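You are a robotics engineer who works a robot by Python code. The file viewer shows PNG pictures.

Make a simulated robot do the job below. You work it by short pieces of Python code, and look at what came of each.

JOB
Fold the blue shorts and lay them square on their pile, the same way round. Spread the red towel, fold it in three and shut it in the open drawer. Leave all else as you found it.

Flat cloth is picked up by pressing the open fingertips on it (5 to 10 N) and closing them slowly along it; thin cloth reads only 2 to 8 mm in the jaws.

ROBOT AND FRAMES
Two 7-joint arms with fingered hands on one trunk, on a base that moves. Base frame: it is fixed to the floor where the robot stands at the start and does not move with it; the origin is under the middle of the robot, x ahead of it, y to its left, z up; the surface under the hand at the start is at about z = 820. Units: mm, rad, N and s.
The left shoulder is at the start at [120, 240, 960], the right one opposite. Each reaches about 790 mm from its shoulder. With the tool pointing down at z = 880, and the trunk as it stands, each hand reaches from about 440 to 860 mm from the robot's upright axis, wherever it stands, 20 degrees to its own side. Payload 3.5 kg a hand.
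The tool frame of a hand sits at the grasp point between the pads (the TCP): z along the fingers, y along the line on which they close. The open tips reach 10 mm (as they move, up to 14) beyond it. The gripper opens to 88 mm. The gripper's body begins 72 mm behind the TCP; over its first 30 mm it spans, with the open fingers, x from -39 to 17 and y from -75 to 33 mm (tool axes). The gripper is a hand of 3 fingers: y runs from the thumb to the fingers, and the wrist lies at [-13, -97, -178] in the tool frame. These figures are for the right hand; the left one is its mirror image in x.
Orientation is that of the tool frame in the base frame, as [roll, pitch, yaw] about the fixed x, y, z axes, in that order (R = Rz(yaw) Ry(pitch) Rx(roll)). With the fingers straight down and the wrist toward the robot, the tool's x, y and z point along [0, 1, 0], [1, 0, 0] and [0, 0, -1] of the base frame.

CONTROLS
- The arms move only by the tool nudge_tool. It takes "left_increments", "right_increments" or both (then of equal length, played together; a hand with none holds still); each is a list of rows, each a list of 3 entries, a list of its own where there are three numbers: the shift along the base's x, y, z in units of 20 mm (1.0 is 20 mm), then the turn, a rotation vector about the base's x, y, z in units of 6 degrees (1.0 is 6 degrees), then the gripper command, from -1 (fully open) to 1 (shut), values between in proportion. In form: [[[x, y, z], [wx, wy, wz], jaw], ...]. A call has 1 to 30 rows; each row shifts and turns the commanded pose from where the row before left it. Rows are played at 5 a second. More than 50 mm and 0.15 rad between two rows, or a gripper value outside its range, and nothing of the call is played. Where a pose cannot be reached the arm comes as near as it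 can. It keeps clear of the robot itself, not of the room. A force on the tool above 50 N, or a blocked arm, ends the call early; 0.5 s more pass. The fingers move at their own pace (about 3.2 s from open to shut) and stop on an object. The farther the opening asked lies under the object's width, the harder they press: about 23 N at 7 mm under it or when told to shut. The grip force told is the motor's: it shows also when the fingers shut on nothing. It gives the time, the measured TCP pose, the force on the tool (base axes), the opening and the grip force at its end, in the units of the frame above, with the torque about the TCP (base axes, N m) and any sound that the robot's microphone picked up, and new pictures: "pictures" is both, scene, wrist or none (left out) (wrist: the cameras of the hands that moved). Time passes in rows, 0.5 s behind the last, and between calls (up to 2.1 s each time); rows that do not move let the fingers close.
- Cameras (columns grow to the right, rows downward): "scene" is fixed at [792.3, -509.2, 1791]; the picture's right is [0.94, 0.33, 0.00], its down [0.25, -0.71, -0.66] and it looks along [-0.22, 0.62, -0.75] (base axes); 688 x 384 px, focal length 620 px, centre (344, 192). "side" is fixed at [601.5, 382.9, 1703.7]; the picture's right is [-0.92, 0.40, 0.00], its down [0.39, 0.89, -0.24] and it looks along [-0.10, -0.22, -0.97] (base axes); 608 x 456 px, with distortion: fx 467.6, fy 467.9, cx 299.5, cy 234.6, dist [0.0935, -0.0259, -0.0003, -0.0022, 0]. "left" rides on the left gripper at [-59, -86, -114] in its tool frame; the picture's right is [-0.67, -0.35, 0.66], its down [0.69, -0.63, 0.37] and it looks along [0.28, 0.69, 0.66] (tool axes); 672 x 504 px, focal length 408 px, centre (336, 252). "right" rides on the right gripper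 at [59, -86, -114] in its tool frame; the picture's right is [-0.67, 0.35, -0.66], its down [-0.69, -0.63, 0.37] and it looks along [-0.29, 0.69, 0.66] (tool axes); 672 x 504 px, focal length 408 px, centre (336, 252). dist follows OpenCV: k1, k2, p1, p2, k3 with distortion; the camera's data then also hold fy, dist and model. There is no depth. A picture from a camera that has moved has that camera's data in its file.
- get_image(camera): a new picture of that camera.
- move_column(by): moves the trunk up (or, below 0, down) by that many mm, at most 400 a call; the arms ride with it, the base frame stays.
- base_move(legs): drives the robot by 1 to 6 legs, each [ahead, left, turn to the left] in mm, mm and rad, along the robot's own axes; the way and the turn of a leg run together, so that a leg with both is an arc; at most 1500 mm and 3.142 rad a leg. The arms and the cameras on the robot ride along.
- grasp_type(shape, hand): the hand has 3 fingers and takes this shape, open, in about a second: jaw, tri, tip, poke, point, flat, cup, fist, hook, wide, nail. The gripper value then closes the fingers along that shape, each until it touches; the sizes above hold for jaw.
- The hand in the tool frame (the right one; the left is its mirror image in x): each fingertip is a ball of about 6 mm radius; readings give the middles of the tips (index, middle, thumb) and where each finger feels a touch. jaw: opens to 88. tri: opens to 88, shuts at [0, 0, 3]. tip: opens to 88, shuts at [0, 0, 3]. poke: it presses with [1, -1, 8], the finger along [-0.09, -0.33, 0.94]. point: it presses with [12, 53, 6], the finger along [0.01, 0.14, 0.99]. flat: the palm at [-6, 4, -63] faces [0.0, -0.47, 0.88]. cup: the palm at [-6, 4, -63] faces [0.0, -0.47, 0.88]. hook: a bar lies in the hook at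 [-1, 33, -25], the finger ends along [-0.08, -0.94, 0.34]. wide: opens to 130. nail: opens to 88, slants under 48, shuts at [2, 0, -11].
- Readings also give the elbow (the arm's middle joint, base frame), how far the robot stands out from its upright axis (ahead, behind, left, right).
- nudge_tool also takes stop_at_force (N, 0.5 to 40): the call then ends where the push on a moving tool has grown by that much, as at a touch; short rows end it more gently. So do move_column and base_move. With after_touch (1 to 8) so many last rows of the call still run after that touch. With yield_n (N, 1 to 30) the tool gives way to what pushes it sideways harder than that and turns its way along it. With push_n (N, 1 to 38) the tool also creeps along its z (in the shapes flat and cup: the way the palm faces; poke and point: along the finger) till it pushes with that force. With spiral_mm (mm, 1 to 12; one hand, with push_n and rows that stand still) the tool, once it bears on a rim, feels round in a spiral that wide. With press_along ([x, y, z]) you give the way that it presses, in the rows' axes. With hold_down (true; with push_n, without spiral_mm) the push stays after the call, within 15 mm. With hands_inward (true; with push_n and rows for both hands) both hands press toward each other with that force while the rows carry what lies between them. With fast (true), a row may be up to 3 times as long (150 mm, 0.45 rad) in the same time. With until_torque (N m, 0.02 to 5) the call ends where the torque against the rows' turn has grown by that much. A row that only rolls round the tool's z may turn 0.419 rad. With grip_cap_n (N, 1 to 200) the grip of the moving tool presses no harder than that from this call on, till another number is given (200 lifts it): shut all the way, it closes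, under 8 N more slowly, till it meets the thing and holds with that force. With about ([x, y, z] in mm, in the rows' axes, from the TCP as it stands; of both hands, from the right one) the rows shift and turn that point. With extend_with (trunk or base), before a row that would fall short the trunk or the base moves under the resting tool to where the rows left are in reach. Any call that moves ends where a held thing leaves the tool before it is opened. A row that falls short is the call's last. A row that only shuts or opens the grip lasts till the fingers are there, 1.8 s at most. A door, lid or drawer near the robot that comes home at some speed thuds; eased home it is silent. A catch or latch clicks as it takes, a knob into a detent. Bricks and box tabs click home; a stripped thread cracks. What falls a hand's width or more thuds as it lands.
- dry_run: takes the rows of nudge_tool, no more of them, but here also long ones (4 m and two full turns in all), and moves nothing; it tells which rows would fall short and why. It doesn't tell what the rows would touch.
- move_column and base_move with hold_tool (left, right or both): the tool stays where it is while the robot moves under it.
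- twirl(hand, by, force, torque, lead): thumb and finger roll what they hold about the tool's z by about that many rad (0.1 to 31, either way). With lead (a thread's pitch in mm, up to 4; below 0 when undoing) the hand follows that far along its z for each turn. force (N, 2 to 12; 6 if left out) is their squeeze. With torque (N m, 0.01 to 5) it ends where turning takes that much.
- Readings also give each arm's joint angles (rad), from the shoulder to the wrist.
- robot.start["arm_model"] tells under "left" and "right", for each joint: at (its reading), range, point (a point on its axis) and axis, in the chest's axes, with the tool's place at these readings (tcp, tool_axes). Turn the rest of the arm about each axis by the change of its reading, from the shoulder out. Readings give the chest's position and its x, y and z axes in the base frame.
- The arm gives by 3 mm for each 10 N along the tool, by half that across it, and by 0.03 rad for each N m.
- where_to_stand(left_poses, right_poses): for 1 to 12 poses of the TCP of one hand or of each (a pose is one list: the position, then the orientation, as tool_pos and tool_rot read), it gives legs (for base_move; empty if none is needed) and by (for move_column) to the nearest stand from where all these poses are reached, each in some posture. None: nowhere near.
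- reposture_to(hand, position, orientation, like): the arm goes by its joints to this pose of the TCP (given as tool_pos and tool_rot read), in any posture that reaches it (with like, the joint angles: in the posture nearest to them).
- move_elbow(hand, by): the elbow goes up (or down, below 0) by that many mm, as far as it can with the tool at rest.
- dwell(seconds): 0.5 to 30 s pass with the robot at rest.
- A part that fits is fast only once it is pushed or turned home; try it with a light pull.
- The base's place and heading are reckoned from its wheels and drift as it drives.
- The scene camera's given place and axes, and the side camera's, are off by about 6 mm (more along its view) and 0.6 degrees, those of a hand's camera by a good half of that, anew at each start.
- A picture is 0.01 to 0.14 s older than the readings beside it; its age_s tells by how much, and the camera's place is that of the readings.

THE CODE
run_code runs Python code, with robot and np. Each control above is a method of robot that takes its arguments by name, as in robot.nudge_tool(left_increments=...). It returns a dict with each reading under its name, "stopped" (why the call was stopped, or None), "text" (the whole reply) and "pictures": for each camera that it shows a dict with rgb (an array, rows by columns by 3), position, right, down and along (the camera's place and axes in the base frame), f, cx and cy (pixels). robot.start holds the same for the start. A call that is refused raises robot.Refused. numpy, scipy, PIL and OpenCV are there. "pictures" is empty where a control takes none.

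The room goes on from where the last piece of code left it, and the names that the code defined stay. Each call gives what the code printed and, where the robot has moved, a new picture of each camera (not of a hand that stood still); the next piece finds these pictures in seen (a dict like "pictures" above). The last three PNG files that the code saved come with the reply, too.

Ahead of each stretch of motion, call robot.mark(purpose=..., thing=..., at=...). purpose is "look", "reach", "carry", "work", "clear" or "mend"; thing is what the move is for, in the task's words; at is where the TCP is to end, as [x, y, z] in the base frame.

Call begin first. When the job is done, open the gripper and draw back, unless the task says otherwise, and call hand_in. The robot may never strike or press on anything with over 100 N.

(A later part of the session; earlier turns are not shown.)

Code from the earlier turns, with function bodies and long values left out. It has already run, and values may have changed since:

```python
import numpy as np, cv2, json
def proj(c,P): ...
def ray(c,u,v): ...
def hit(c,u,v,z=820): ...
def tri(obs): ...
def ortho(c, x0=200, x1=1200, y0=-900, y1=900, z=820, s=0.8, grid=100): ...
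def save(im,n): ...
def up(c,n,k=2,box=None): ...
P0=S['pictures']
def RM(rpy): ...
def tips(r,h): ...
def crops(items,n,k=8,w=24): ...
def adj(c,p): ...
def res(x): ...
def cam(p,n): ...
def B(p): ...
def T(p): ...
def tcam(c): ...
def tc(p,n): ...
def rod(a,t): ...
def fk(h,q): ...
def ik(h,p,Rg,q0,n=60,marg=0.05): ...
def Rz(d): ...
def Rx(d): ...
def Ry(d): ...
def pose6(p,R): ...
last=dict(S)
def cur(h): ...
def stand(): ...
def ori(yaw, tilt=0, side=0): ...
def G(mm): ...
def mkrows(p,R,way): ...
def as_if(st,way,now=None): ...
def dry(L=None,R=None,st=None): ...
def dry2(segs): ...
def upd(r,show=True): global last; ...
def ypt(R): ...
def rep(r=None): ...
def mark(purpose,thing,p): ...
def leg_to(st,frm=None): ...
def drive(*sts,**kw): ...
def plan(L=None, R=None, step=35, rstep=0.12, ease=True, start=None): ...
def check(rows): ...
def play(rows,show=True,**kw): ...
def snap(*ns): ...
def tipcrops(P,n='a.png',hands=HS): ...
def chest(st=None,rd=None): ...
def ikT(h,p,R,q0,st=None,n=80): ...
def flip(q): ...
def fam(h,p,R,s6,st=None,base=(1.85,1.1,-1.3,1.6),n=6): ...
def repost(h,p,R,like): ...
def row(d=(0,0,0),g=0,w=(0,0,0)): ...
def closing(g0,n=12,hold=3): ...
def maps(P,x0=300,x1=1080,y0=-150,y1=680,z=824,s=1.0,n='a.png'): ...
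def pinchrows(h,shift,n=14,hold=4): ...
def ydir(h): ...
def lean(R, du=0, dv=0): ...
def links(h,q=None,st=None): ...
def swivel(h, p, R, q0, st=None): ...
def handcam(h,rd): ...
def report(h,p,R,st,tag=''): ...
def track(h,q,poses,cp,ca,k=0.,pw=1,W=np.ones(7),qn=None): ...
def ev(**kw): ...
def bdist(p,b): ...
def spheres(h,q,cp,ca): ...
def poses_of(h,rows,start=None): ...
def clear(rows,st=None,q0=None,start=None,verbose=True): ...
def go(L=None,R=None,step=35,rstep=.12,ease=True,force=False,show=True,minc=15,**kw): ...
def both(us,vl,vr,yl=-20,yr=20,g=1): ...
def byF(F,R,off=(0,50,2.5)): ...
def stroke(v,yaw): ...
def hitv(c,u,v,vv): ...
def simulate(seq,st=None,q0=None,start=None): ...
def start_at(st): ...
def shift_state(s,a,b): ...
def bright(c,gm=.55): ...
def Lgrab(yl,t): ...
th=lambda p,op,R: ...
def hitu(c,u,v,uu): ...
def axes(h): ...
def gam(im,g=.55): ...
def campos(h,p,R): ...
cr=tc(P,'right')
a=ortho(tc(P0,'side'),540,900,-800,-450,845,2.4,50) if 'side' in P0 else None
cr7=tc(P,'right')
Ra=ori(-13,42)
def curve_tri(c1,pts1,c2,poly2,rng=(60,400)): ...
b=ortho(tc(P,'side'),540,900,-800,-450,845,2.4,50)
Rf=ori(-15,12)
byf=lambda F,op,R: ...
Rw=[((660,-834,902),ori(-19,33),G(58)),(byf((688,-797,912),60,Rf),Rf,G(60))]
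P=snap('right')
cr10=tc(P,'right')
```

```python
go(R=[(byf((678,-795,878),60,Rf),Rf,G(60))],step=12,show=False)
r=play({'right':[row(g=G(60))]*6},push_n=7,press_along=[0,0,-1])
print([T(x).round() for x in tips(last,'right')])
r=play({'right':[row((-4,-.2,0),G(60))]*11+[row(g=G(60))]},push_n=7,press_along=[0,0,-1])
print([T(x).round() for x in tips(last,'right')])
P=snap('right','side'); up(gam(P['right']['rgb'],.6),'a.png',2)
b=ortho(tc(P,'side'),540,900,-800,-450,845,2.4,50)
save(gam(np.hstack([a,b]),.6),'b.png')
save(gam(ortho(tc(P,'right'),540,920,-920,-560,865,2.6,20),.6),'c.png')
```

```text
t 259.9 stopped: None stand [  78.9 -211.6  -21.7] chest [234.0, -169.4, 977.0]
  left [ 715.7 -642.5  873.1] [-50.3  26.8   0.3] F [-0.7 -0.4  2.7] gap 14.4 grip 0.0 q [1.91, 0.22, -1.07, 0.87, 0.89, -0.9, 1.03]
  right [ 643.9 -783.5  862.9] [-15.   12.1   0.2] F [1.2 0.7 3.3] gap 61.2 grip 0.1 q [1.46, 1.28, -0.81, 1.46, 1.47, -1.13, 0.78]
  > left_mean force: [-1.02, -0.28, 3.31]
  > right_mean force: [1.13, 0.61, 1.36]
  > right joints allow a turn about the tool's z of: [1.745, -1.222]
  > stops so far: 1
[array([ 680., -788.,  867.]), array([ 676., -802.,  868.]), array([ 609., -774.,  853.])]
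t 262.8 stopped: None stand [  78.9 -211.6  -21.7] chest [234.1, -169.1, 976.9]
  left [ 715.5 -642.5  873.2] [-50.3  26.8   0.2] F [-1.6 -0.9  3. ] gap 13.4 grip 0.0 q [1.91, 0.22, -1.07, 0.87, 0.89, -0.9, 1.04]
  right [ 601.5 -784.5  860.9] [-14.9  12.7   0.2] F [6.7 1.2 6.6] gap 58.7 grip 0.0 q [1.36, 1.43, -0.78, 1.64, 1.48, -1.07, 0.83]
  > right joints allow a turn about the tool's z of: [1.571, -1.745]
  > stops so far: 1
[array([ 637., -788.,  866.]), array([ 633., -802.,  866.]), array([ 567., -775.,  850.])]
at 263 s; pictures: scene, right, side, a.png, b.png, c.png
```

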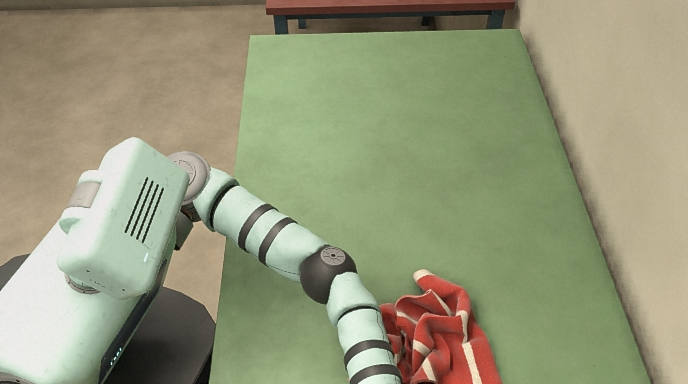

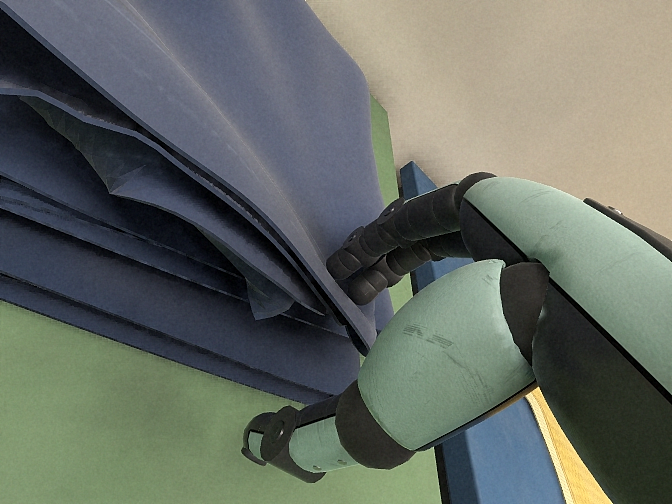

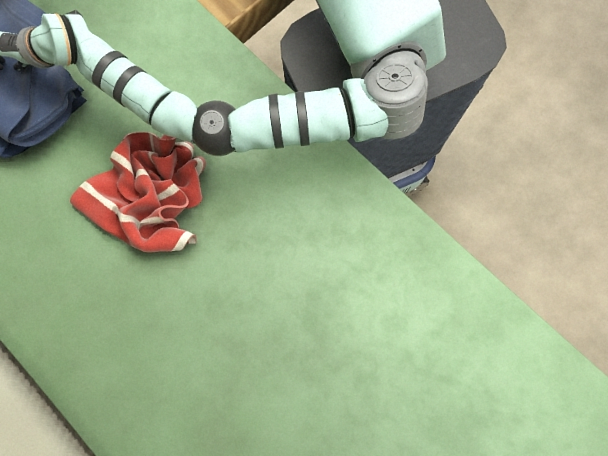

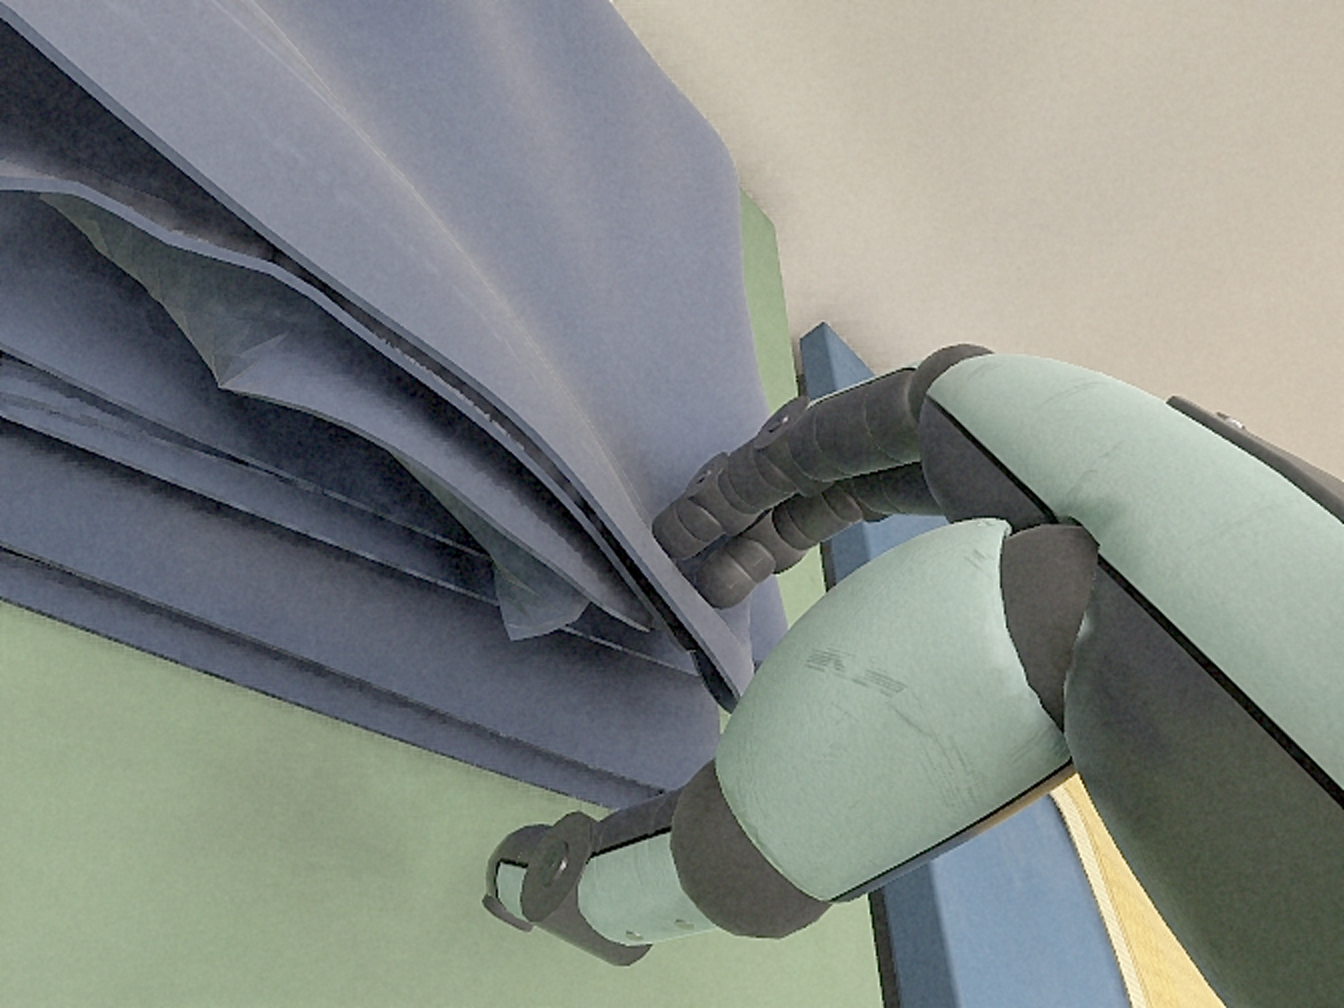

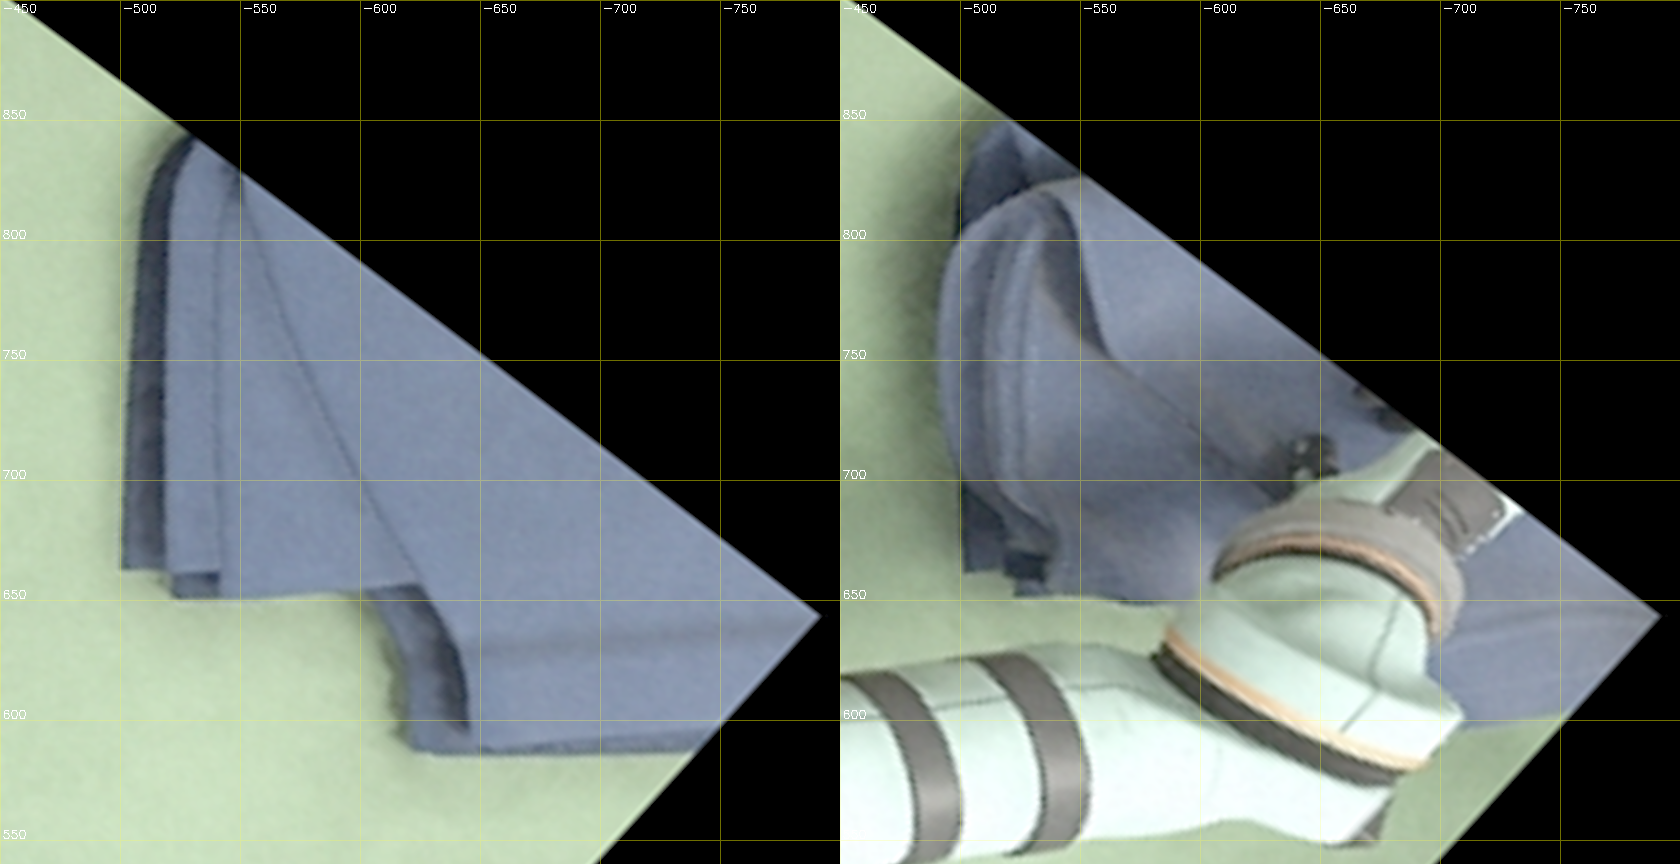

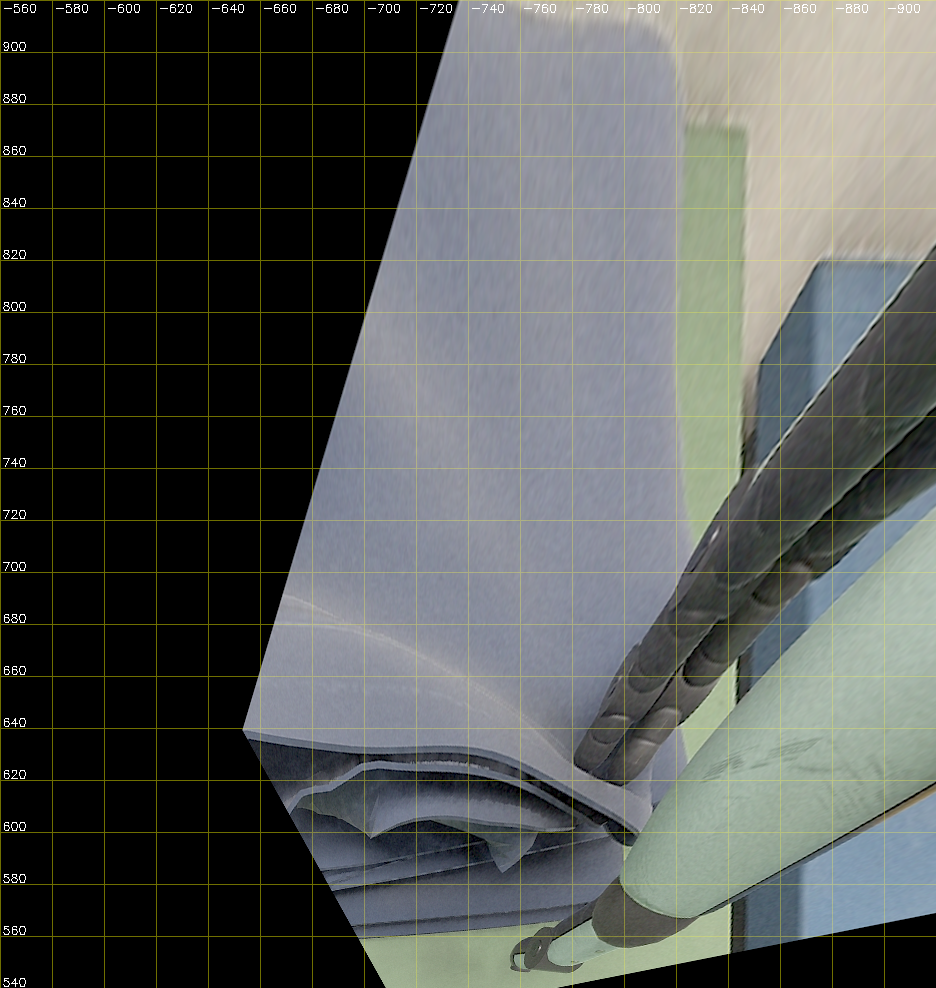

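```python
c=tc(P,'right');print(np.round(c['position']))
print('lower bottom edge',[hit(c,x/2,y/2,821).round().tolist() for x,y in ((0,600),(300,700),(610,806))])
print('top pair lower tube edge',[hit(c,x/2,y/2,839).round().tolist() for x,y in ((0,418),(300,527),(690,672))])
print('top pair top edge',[hit(c,x/2,y/2,846).round().tolist() for x,y in ((0,352),(300,485),(480,552))])
print('before (cr7)',[hit(cr7,x/2,y/2,839).round().tolist() for x,y in ((0,290),(300,465),(640,660))])
print('orig (cr)',[hit(cr,x/3,y/3+20,839).round().tolist() for x,y in ((270,1000),(700,1235),(1110,1440))])
print('packet waist',[hit(c,x/2,y/2,z).round().tolist() for x,y,z in ((735,705,860),(650,630,862),(220,388,857),(512,640,850))])
```

```text
[ 511. -700.  952.]
lower bottom edge [[583.0, -697.0, 821.0], [588.0, -741.0, 821.0], [594.0, -813.0, 821.0]]
top pair lower tube edge [[597.0, -684.0, 839.0], [606.0, -725.0, 839.0], [624.0, -819.0, 839.0]]
top pair top edge [[601.0, -680.0, 846.0], [607.0, -720.0, 846.0], [615.0, -754.0, 846.0]]
before (cr7) [[593.0, -704.0, 839.0], [602.0, -742.0, 839.0], [626.0, -839.0, 839.0]]
orig (cr) [[565.0, -669.0, 839.0], [569.0, -730.0, 839.0], [580.0, -831.0, 839.0]]
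packet waist [[602.0, -810.0, 860.0], [605.0, -784.0, 862.0], [606.0, -703.0, 857.0], [597.0, -762.0, 850.0]]
at 263 s; pictures: none, as the robot has not moved
```

```python
Rg=ori(-15,3);RLs=ori(-25,10)
byfl=lambda F,op,R: np.array(F,float)-R@np.array([2,op/2+6,3.])
mark('mend','pile: slide it back to its place',byf((580,-822,842),60,Rg))
Rw=[(byf((632,-800,885),60,Rf),Rf,G(60)),(byf((608,-826,878),60,Rg),Rg,G(60)),(byf((607,-826,852),60,Rg),Rg,G(60))]
Lw=[((714,-640,895),ori(-49,26),G(20)),((690,-580,915),ori(-35,16),G(38)),(byfl((702,-550,912),50,RLs),RLs,G(50))]
simulate([('a',Lw,Rw)])
go(Lw,Rw,step=14)
P=snap('right','left'); 
c=tc(P,'right');a1=ortho(c,540,700,-900,-700,834,4,10)
for p in tips(last,'right'):
    p=T(p); print(p.round()); cv2.circle(a1,(int((-700-p[1])*4),int((700-p[0])*4)),24,(255,0,0),1)
save(gam(a1,.6),'c.png'); up(gam(P['left']['rgb'],.6),'a.png',2)
```

```text
a
  clr left (66, 'cam', 'pile', 0) elbow end [ 563. -198.  986.] q [1.95, 0.36, -0.97, 1.26, 1.3, -1.87, 1.72] margin 0.62 err 0
  clr right (102, 'cuff', 'pile', 6) elbow end [ 183. -780.  983.] q [1.4, 1.44, -0.8, 1.5, 1.72, -1.24, 0.68] margin 0.90 err 0
t 265.9 stopped: None stand [  78.9 -211.6  -21.7] chest [235.7, -170.0, 976.0]
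  left [ 673.5 -539.7  907.4] [-25.1  10.2  -0.1] F [-0.5 -1.1 -2.9] gap 48.4 grip 0.0 q [1.95, 0.37, -0.99, 1.28, 1.31, -1.87, 1.74]
  right [ 571.8 -816.4  848.1] [-15.3   2.4  -0.1] F [1.6 0.1 0.2] gap 59.4 grip 0.1 q [1.39, 1.45, -0.79, 1.52, 1.72, -1.24, 0.69]
  > left joints allow a turn about the tool's z of: [1.745, -0.698]
  > right joints allow a turn about the tool's z of: [1.745, -1.396]
  > stops so far: 1
[ 608. -820.  846.]
[ 604. -834.  847.]
[ 536. -807.  844.]
at 266 s; pictures: scene, right, left, side, c.png, a.png
```

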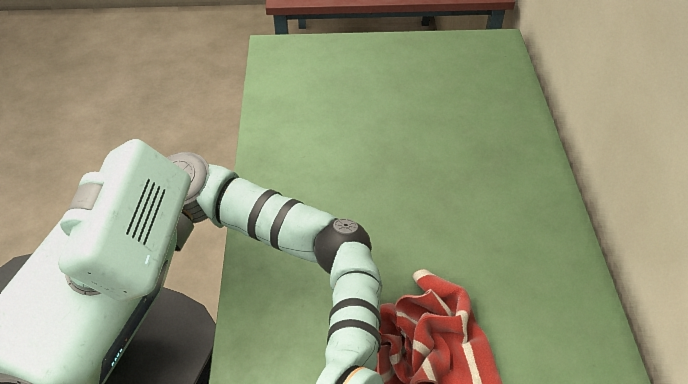

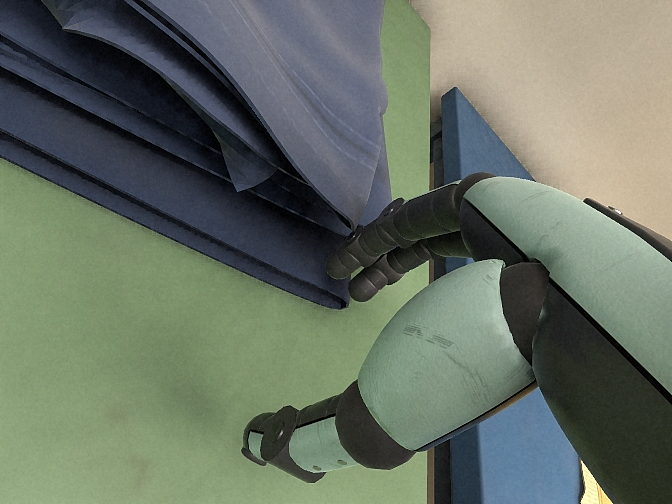

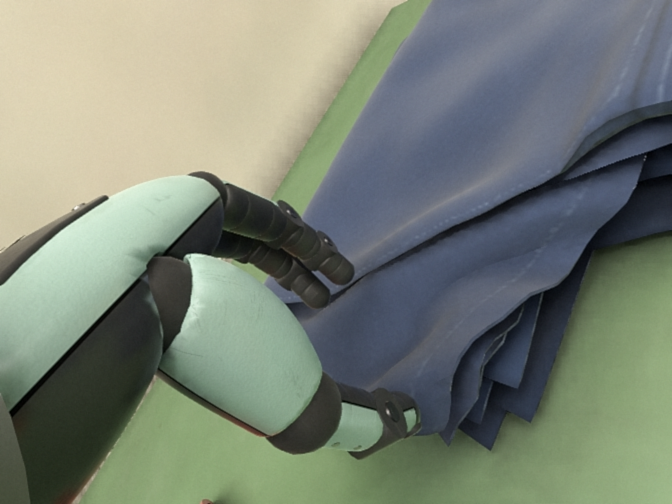

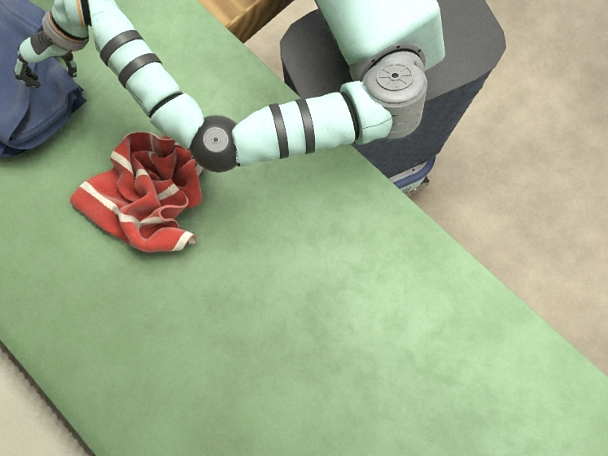

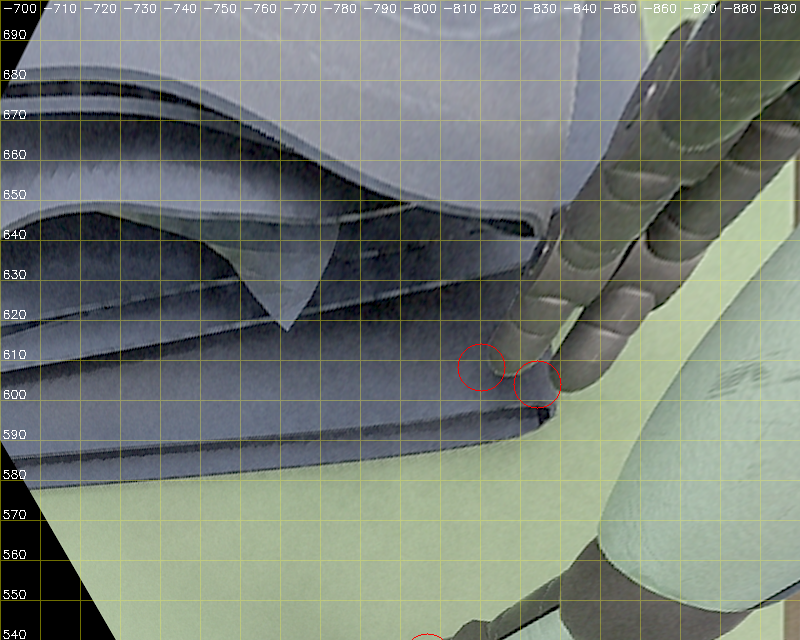

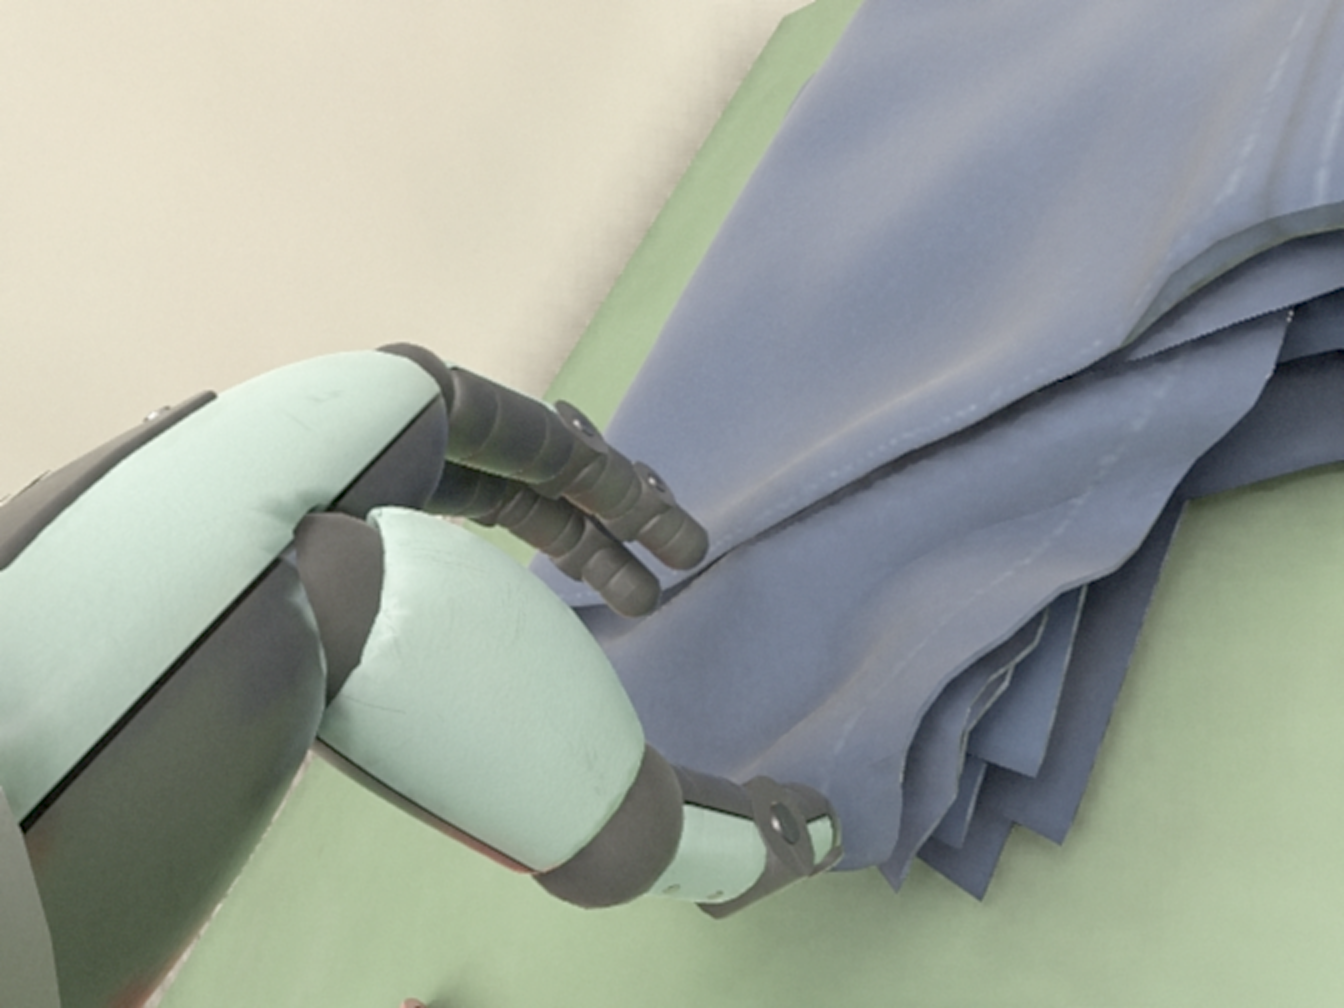

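```python
play({'right':[row((2.5,3,-2),G(60))]*2},show=False)
r=play({'right':[row(g=G(60))]*4},push_n=13,press_along=[0,0,-1])
print([T(x).round() for x in tips(last,'right')])
r=play({'right':[row((-3,.2,0),G(60))]*10+[row(g=G(60))]},push_n=13,press_along=[0,0,-1])
print([T(x).round() for x in tips(last,'right')])
P=snap('right','side','left')
c=tc(P,'right');a1=ortho(c,520,700,-900,-700,834,4,10)
save(gam(a1,.6),'c.png')
b=ortho(tc(P,'side'),540,900,-800,-450,845,2.4,50)
save(gam(np.hstack([a,b]),.6),'b.png')
```

```text
t 267.8 stopped: None stand [  78.9 -211.6  -21.7] chest [233.6, -169.3, 976.3]
  left [ 672.7 -538.9  907.7] [-25.2  10.2  -0.1] F [-1.1 -1.4 -2.7] gap 48.7 grip 0.1 q [1.95, 0.37, -0.99, 1.28, 1.3, -1.86, 1.73]
  right [ 575.9 -809.4  840.8] [-15.3   3.6   0. ] F [-1.5  2.1 13.2] gap 59.0 grip 0.0 q [1.37, 1.44, -0.79, 1.53, 1.67, -1.2, 0.71]
  > left_mean force: [-0.31, -1.5, -2.88]
  > right_mean force: [-0.86, 0.76, 9.23]
  > right_touch: [[7.7, 38.9, 9.1], [-6.3, 36.2, 9.8], -]
  > right joints allow a turn about the tool's z of: [1.745, -1.396]
  > stops so far: 1
[array([ 612., -813.,  840.]), array([ 608., -827.,  841.]), array([ 540., -800.,  836.])]
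t 270.5 stopped: None stand [  79.  -211.6  -21.7] chest [234.8, -169.1, 976.2]
  left [ 673.6 -538.9  907.7] [-25.2  10.2  -0.1] F [ 0.2  0.2 -2.9] gap 48.7 grip 0.0 q [1.95, 0.37, -0.99, 1.28, 1.3, -1.87, 1.73]
  right [ 547.3 -807.1  832.1] [-15.3   2.1   0. ] F [ 7.1 -0.3 13. ] gap 57.3 grip 0.1 q [1.3, 1.53, -0.78, 1.64, 1.7, -1.17, 0.73]
  > right_touch: [-, -, [3.7, -36.2, 10.2]]
  > right joints allow a turn about the tool's z of: [1.745, -1.745]
  > stops so far: 1
[array([ 583., -812.,  829.]), array([ 579., -825.,  831.]), array([ 516., -798.,  828.])]
at 271 s; pictures: scene, right, side, c.png, b.png
```

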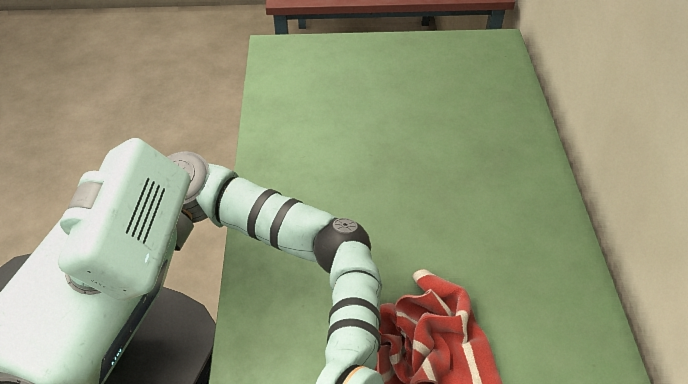

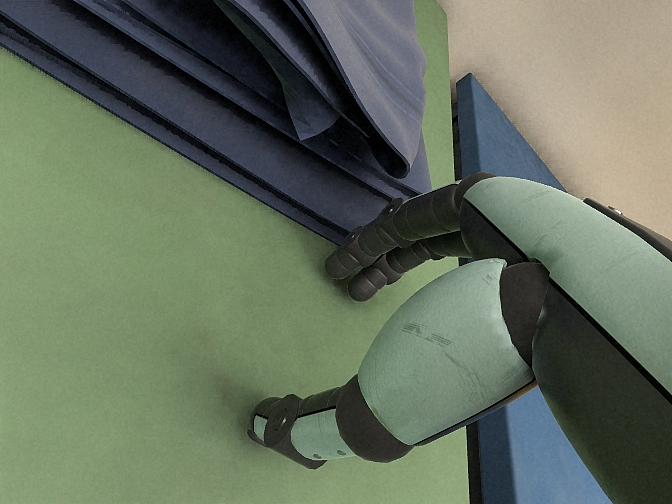

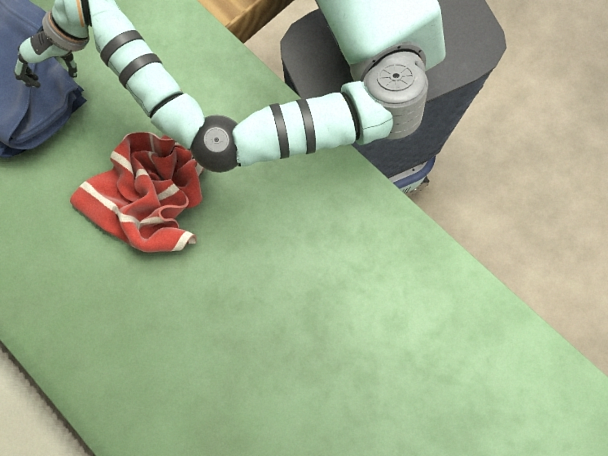

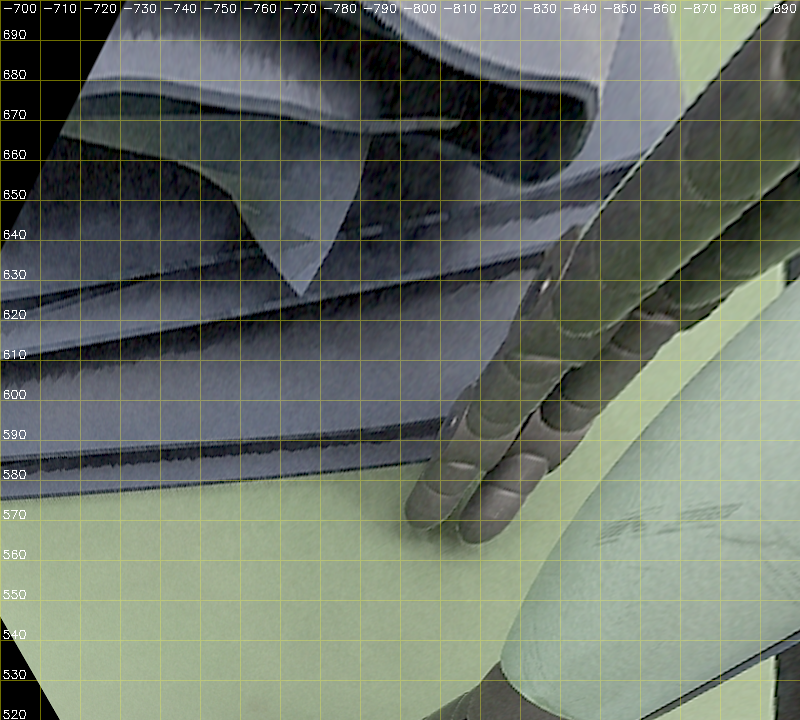

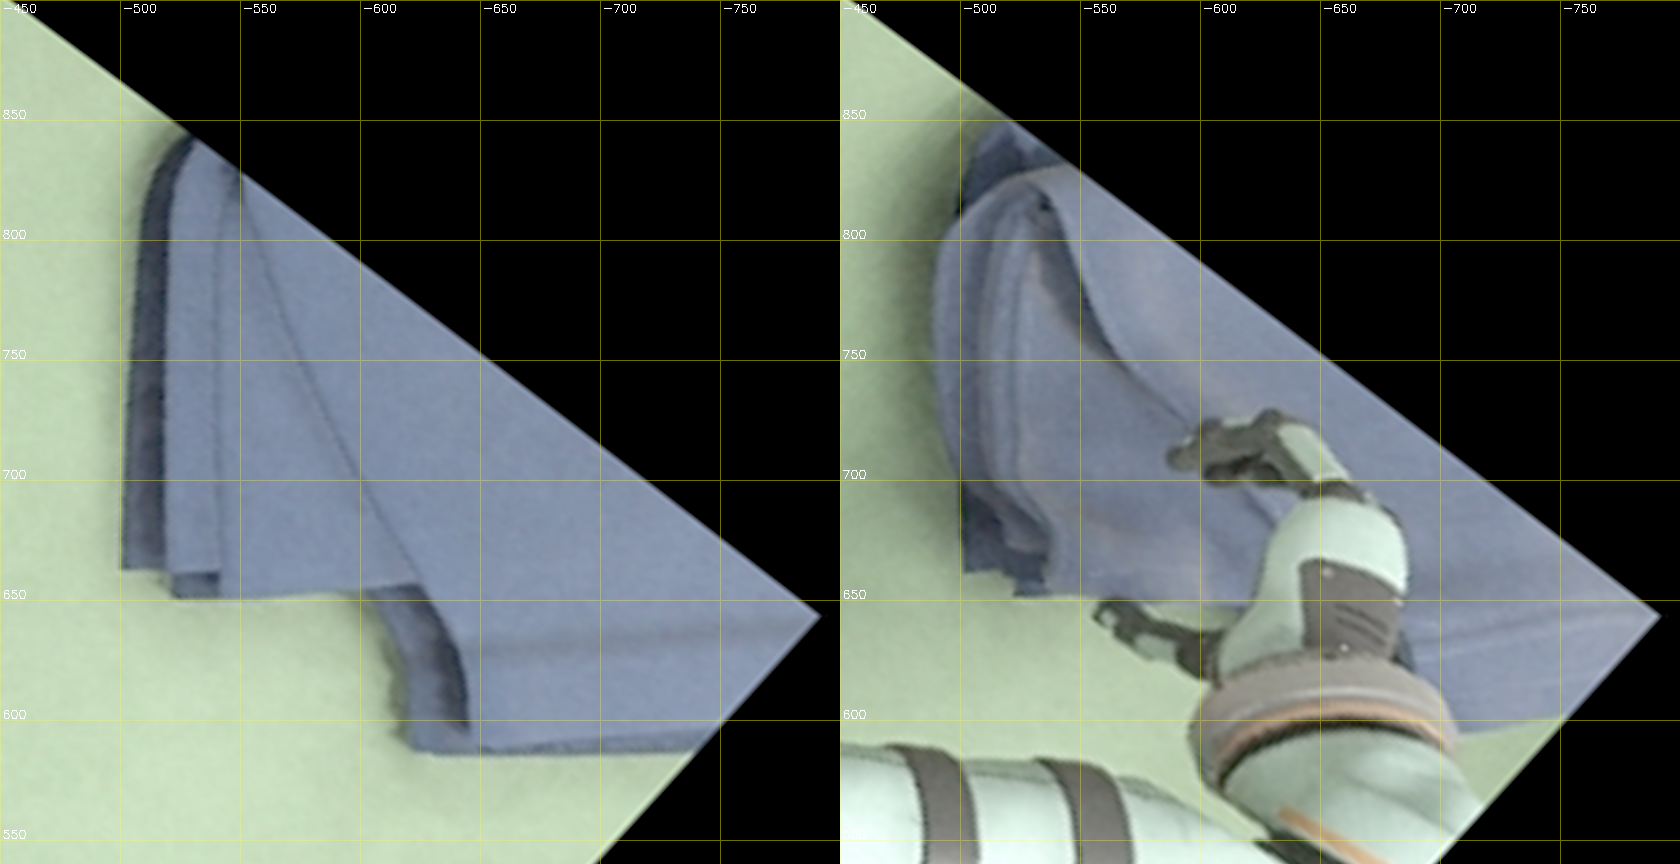

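```python
Ra=ori(5,42)
Rw=[((548,-800,860),ori(-12,8),G(58)),((580,-745,890),ori(-2,30),G(56)),(th((585,-724,866),56,Ra),Ra,G(56))]
Rs=[(th((632,-720,862),56,Ra),Ra,G(56)),(th((628,-680,862),56,Ra),Ra,G(56)),(th((590,-630,862),56,Ra),Ra,G(56))]
simulate([('a',None,Rw),('b',None,Rs)]); print(check(plan(None,Rw+Rs)))
mark('work','blue shorts: turn out the inner waistband corner',Rs[-1][0])
go(R=Rw,step=20)
P=snap('right','left'); up(gam(P['right']['rgb'],.5),'a.png',2); cr11=tc(P,'right')
print([T(x).round() for x in tips(last,'right')],np.round(cr11['position']))
```

```text
a
  clr right (72, 'cam', 'table', 8) elbow end [ 134. -786.  954.] q [1.0, 1.5, -0.57, 1.85, 1.05, -0.29, 0.65] margin 0.63 err 0
b
  clr right (41, 'elbow', 'drawer', 6) elbow end [ 169. -774.  891.] q [0.97, 1.25, -0.42, 2.07, 0.78, -0.72, 0.99] margin 0.44 err 0
(True, 'every row is in reach')
t 273.0 stopped: None stand [  78.9 -211.6  -21.7] chest [235.5, -170.0, 976.0]
  left [ 673.5 -539.6  907.3] [-25.1  10.2   0. ] F [ 0.9 -0.1 -3.7] gap 48.7 grip 0.1 q [1.95, 0.37, -0.99, 1.28, 1.31, -1.87, 1.74]
  right [ 606.8 -722.9  884.3] [ 5.4 42.  -0.2] F [0.  0.1 1.1] gap 57.5 grip 0.1 q [0.97, 1.5, -0.55, 1.86, 1.03, -0.27, 0.65]
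  > right joints allow a turn about the tool's z of: [1.92, 0.0]
  > stops so far: 1
[array([ 634., -716.,  904.]), array([ 635., -729.,  904.]), array([ 583., -725.,  858.])] [ 461. -677.  911.]
at 273 s; pictures: scene, right, side, a.png
```

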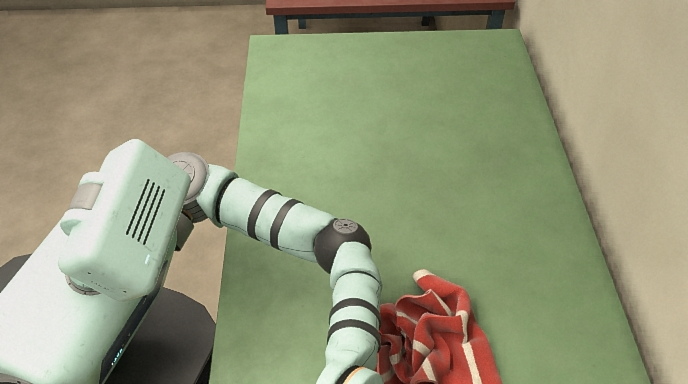

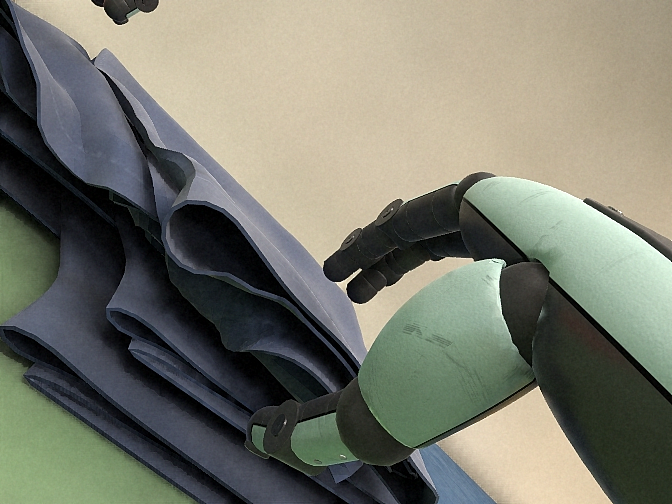

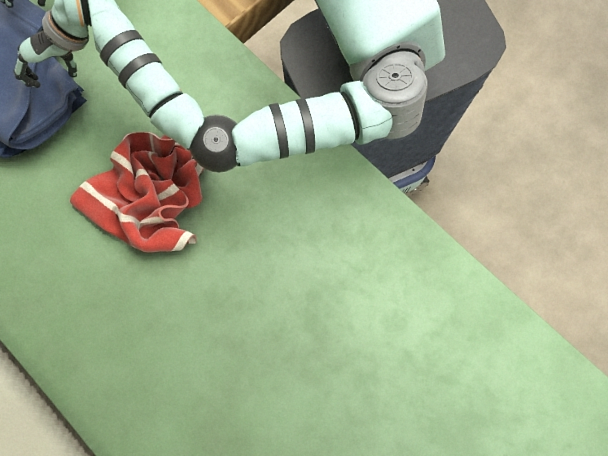

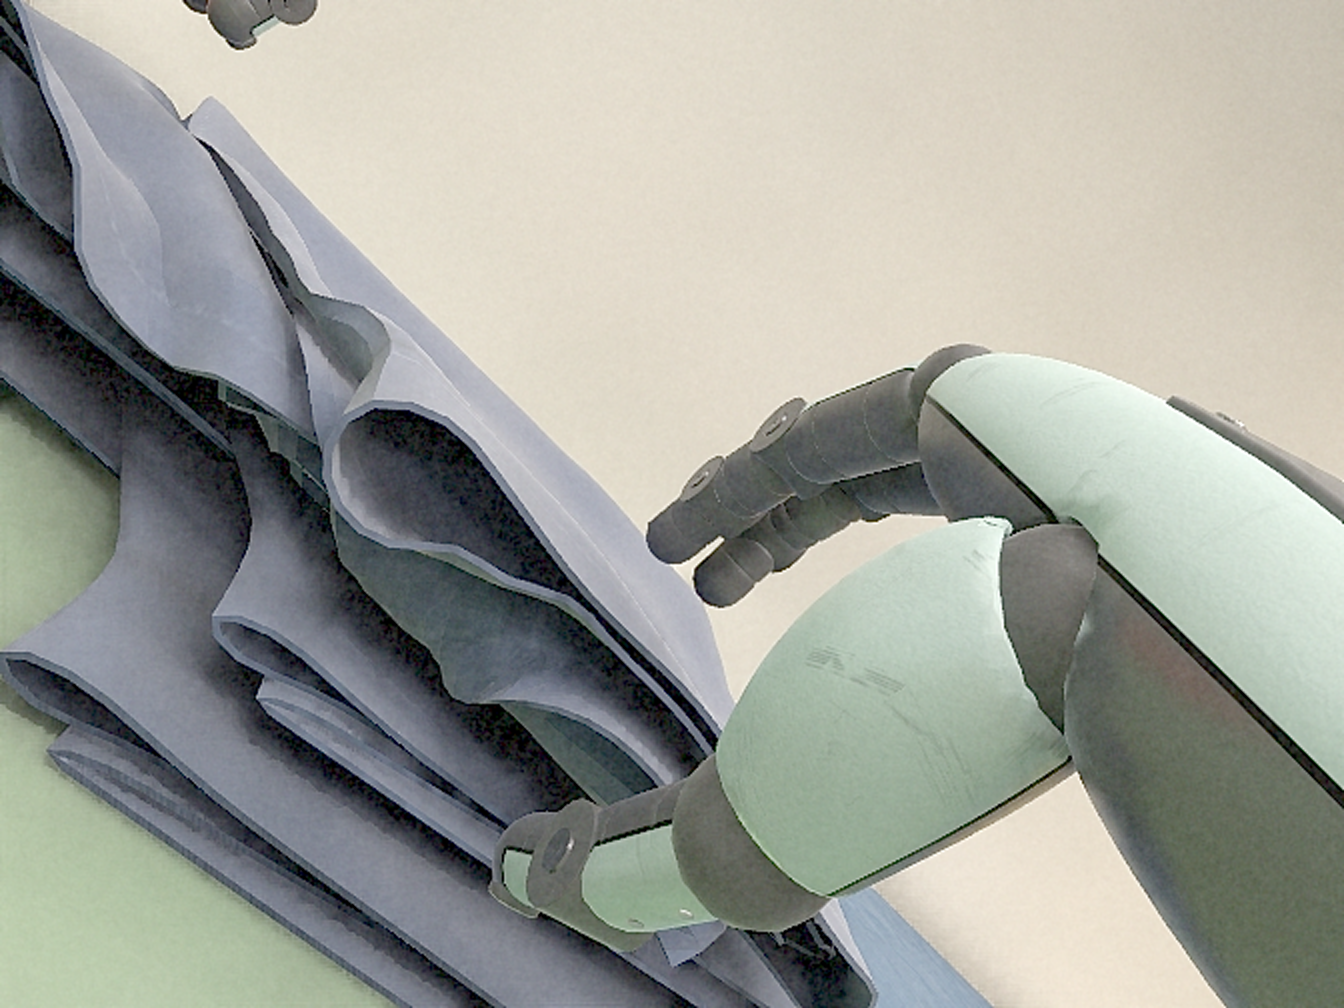

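```python
for uu in (598,606,615):
    print(uu,'upper',[hitu(cr11,x/2,y/2,uu)[1:].round().tolist() for x,y in ((445,690),(490,702),(530,703),(570,722),(620,752),(670,785))],'lower',[hitu(cr11,x/2,y/2,uu)[1:].round().tolist() for x,y in ((505,708),(550,755),(598,802))])
print('tube',[hitu(cr11,x/2,y/2,600)[1:].round().tolist() for x,y in ((328,460),(380,402),(440,422),(380,540),(570,605))])
print(curve_tri(c,np.array([(205,2),(235,25),(262,45),(290,66),(320,95)]),cr11,np.array([(490,702),(530,703),(570,722),(620,752),(670,785),(700,815)])/2))
up(gam(c['rgb'],.5),'a.png',3,(150,0,450,220))
```

```text
598 upper [[-700.0, 857.0], [-707.0, 861.0], [-713.0, 865.0], [-720.0, 868.0], [-730.0, 870.0], [-742.0, 872.0]] lower [[-710.0, 862.0], [-722.0, 861.0], [-734.0, 860.0]]
606 upper [[-702.0, 854.0], [-709.0, 858.0], [-715.0, 863.0], [-723.0, 865.0], [-734.0, 867.0], [-745.0, 869.0]] lower [[-712.0, 859.0], [-725.0, 858.0], [-738.0, 857.0]]
615 upper [[-703.0, 850.0], [-711.0, 855.0], [-717.0, 860.0], [-725.0, 862.0], [-737.0, 865.0], [-750.0, 867.0]] lower [[-714.0, 856.0], [-727.0, 855.0], [-742.0, 854.0]]
tube [[-660.0, 872.0], [-659.0, 884.0], [-668.0, 889.0], [-675.0, 868.0], [-705.0, 882.0]]
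[(array([ 616., -717.,  860.]), np.float64(2.7)), (array([ 611., -728.,  864.]), np.float64(0.0)), (array([ 607., -737.,  868.]), np.float64(0.2)), (array([ 607., -748.,  869.]), np.float64(0.1)), (array([ 619., -765.,  861.]), np.float64(12.1))]
at 273 s; pictures: a.png
```

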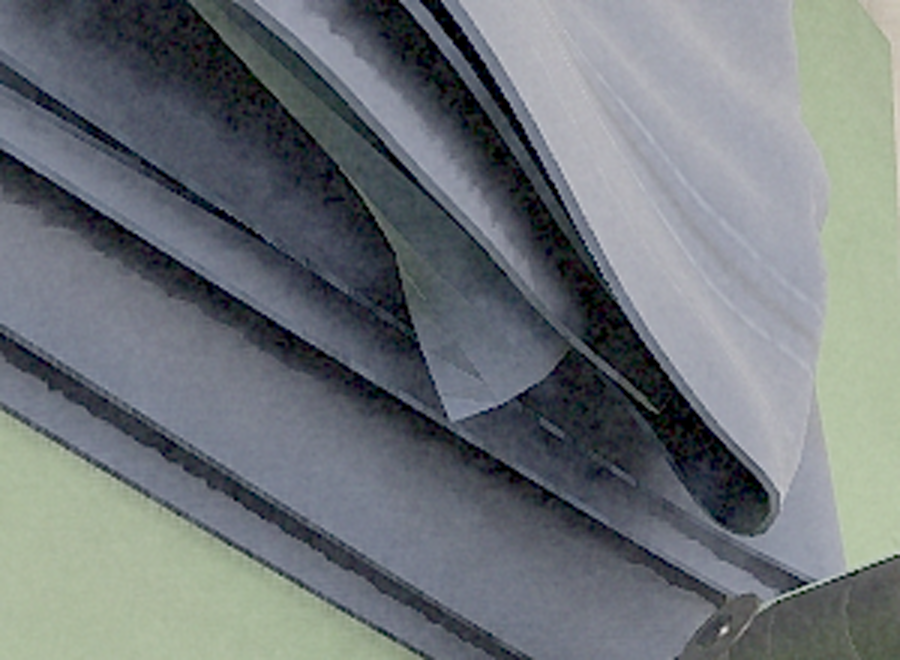

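```python
Pn=snap('scene','side')
up(gam(P0['side']['rgb'],.8),'a.png',7,(55,115,225,270))
up(gam(P0['scene']['rgb'],.8),'b.png',7,(335,255,515,384))
save(np.hstack([ortho(tc(P0,n),520,880,-450,-90,835,2.4,50) for n in ('scene','side')]),'c.png')
```

```text
at 273 s; pictures: a.png, b.png, c.png
```

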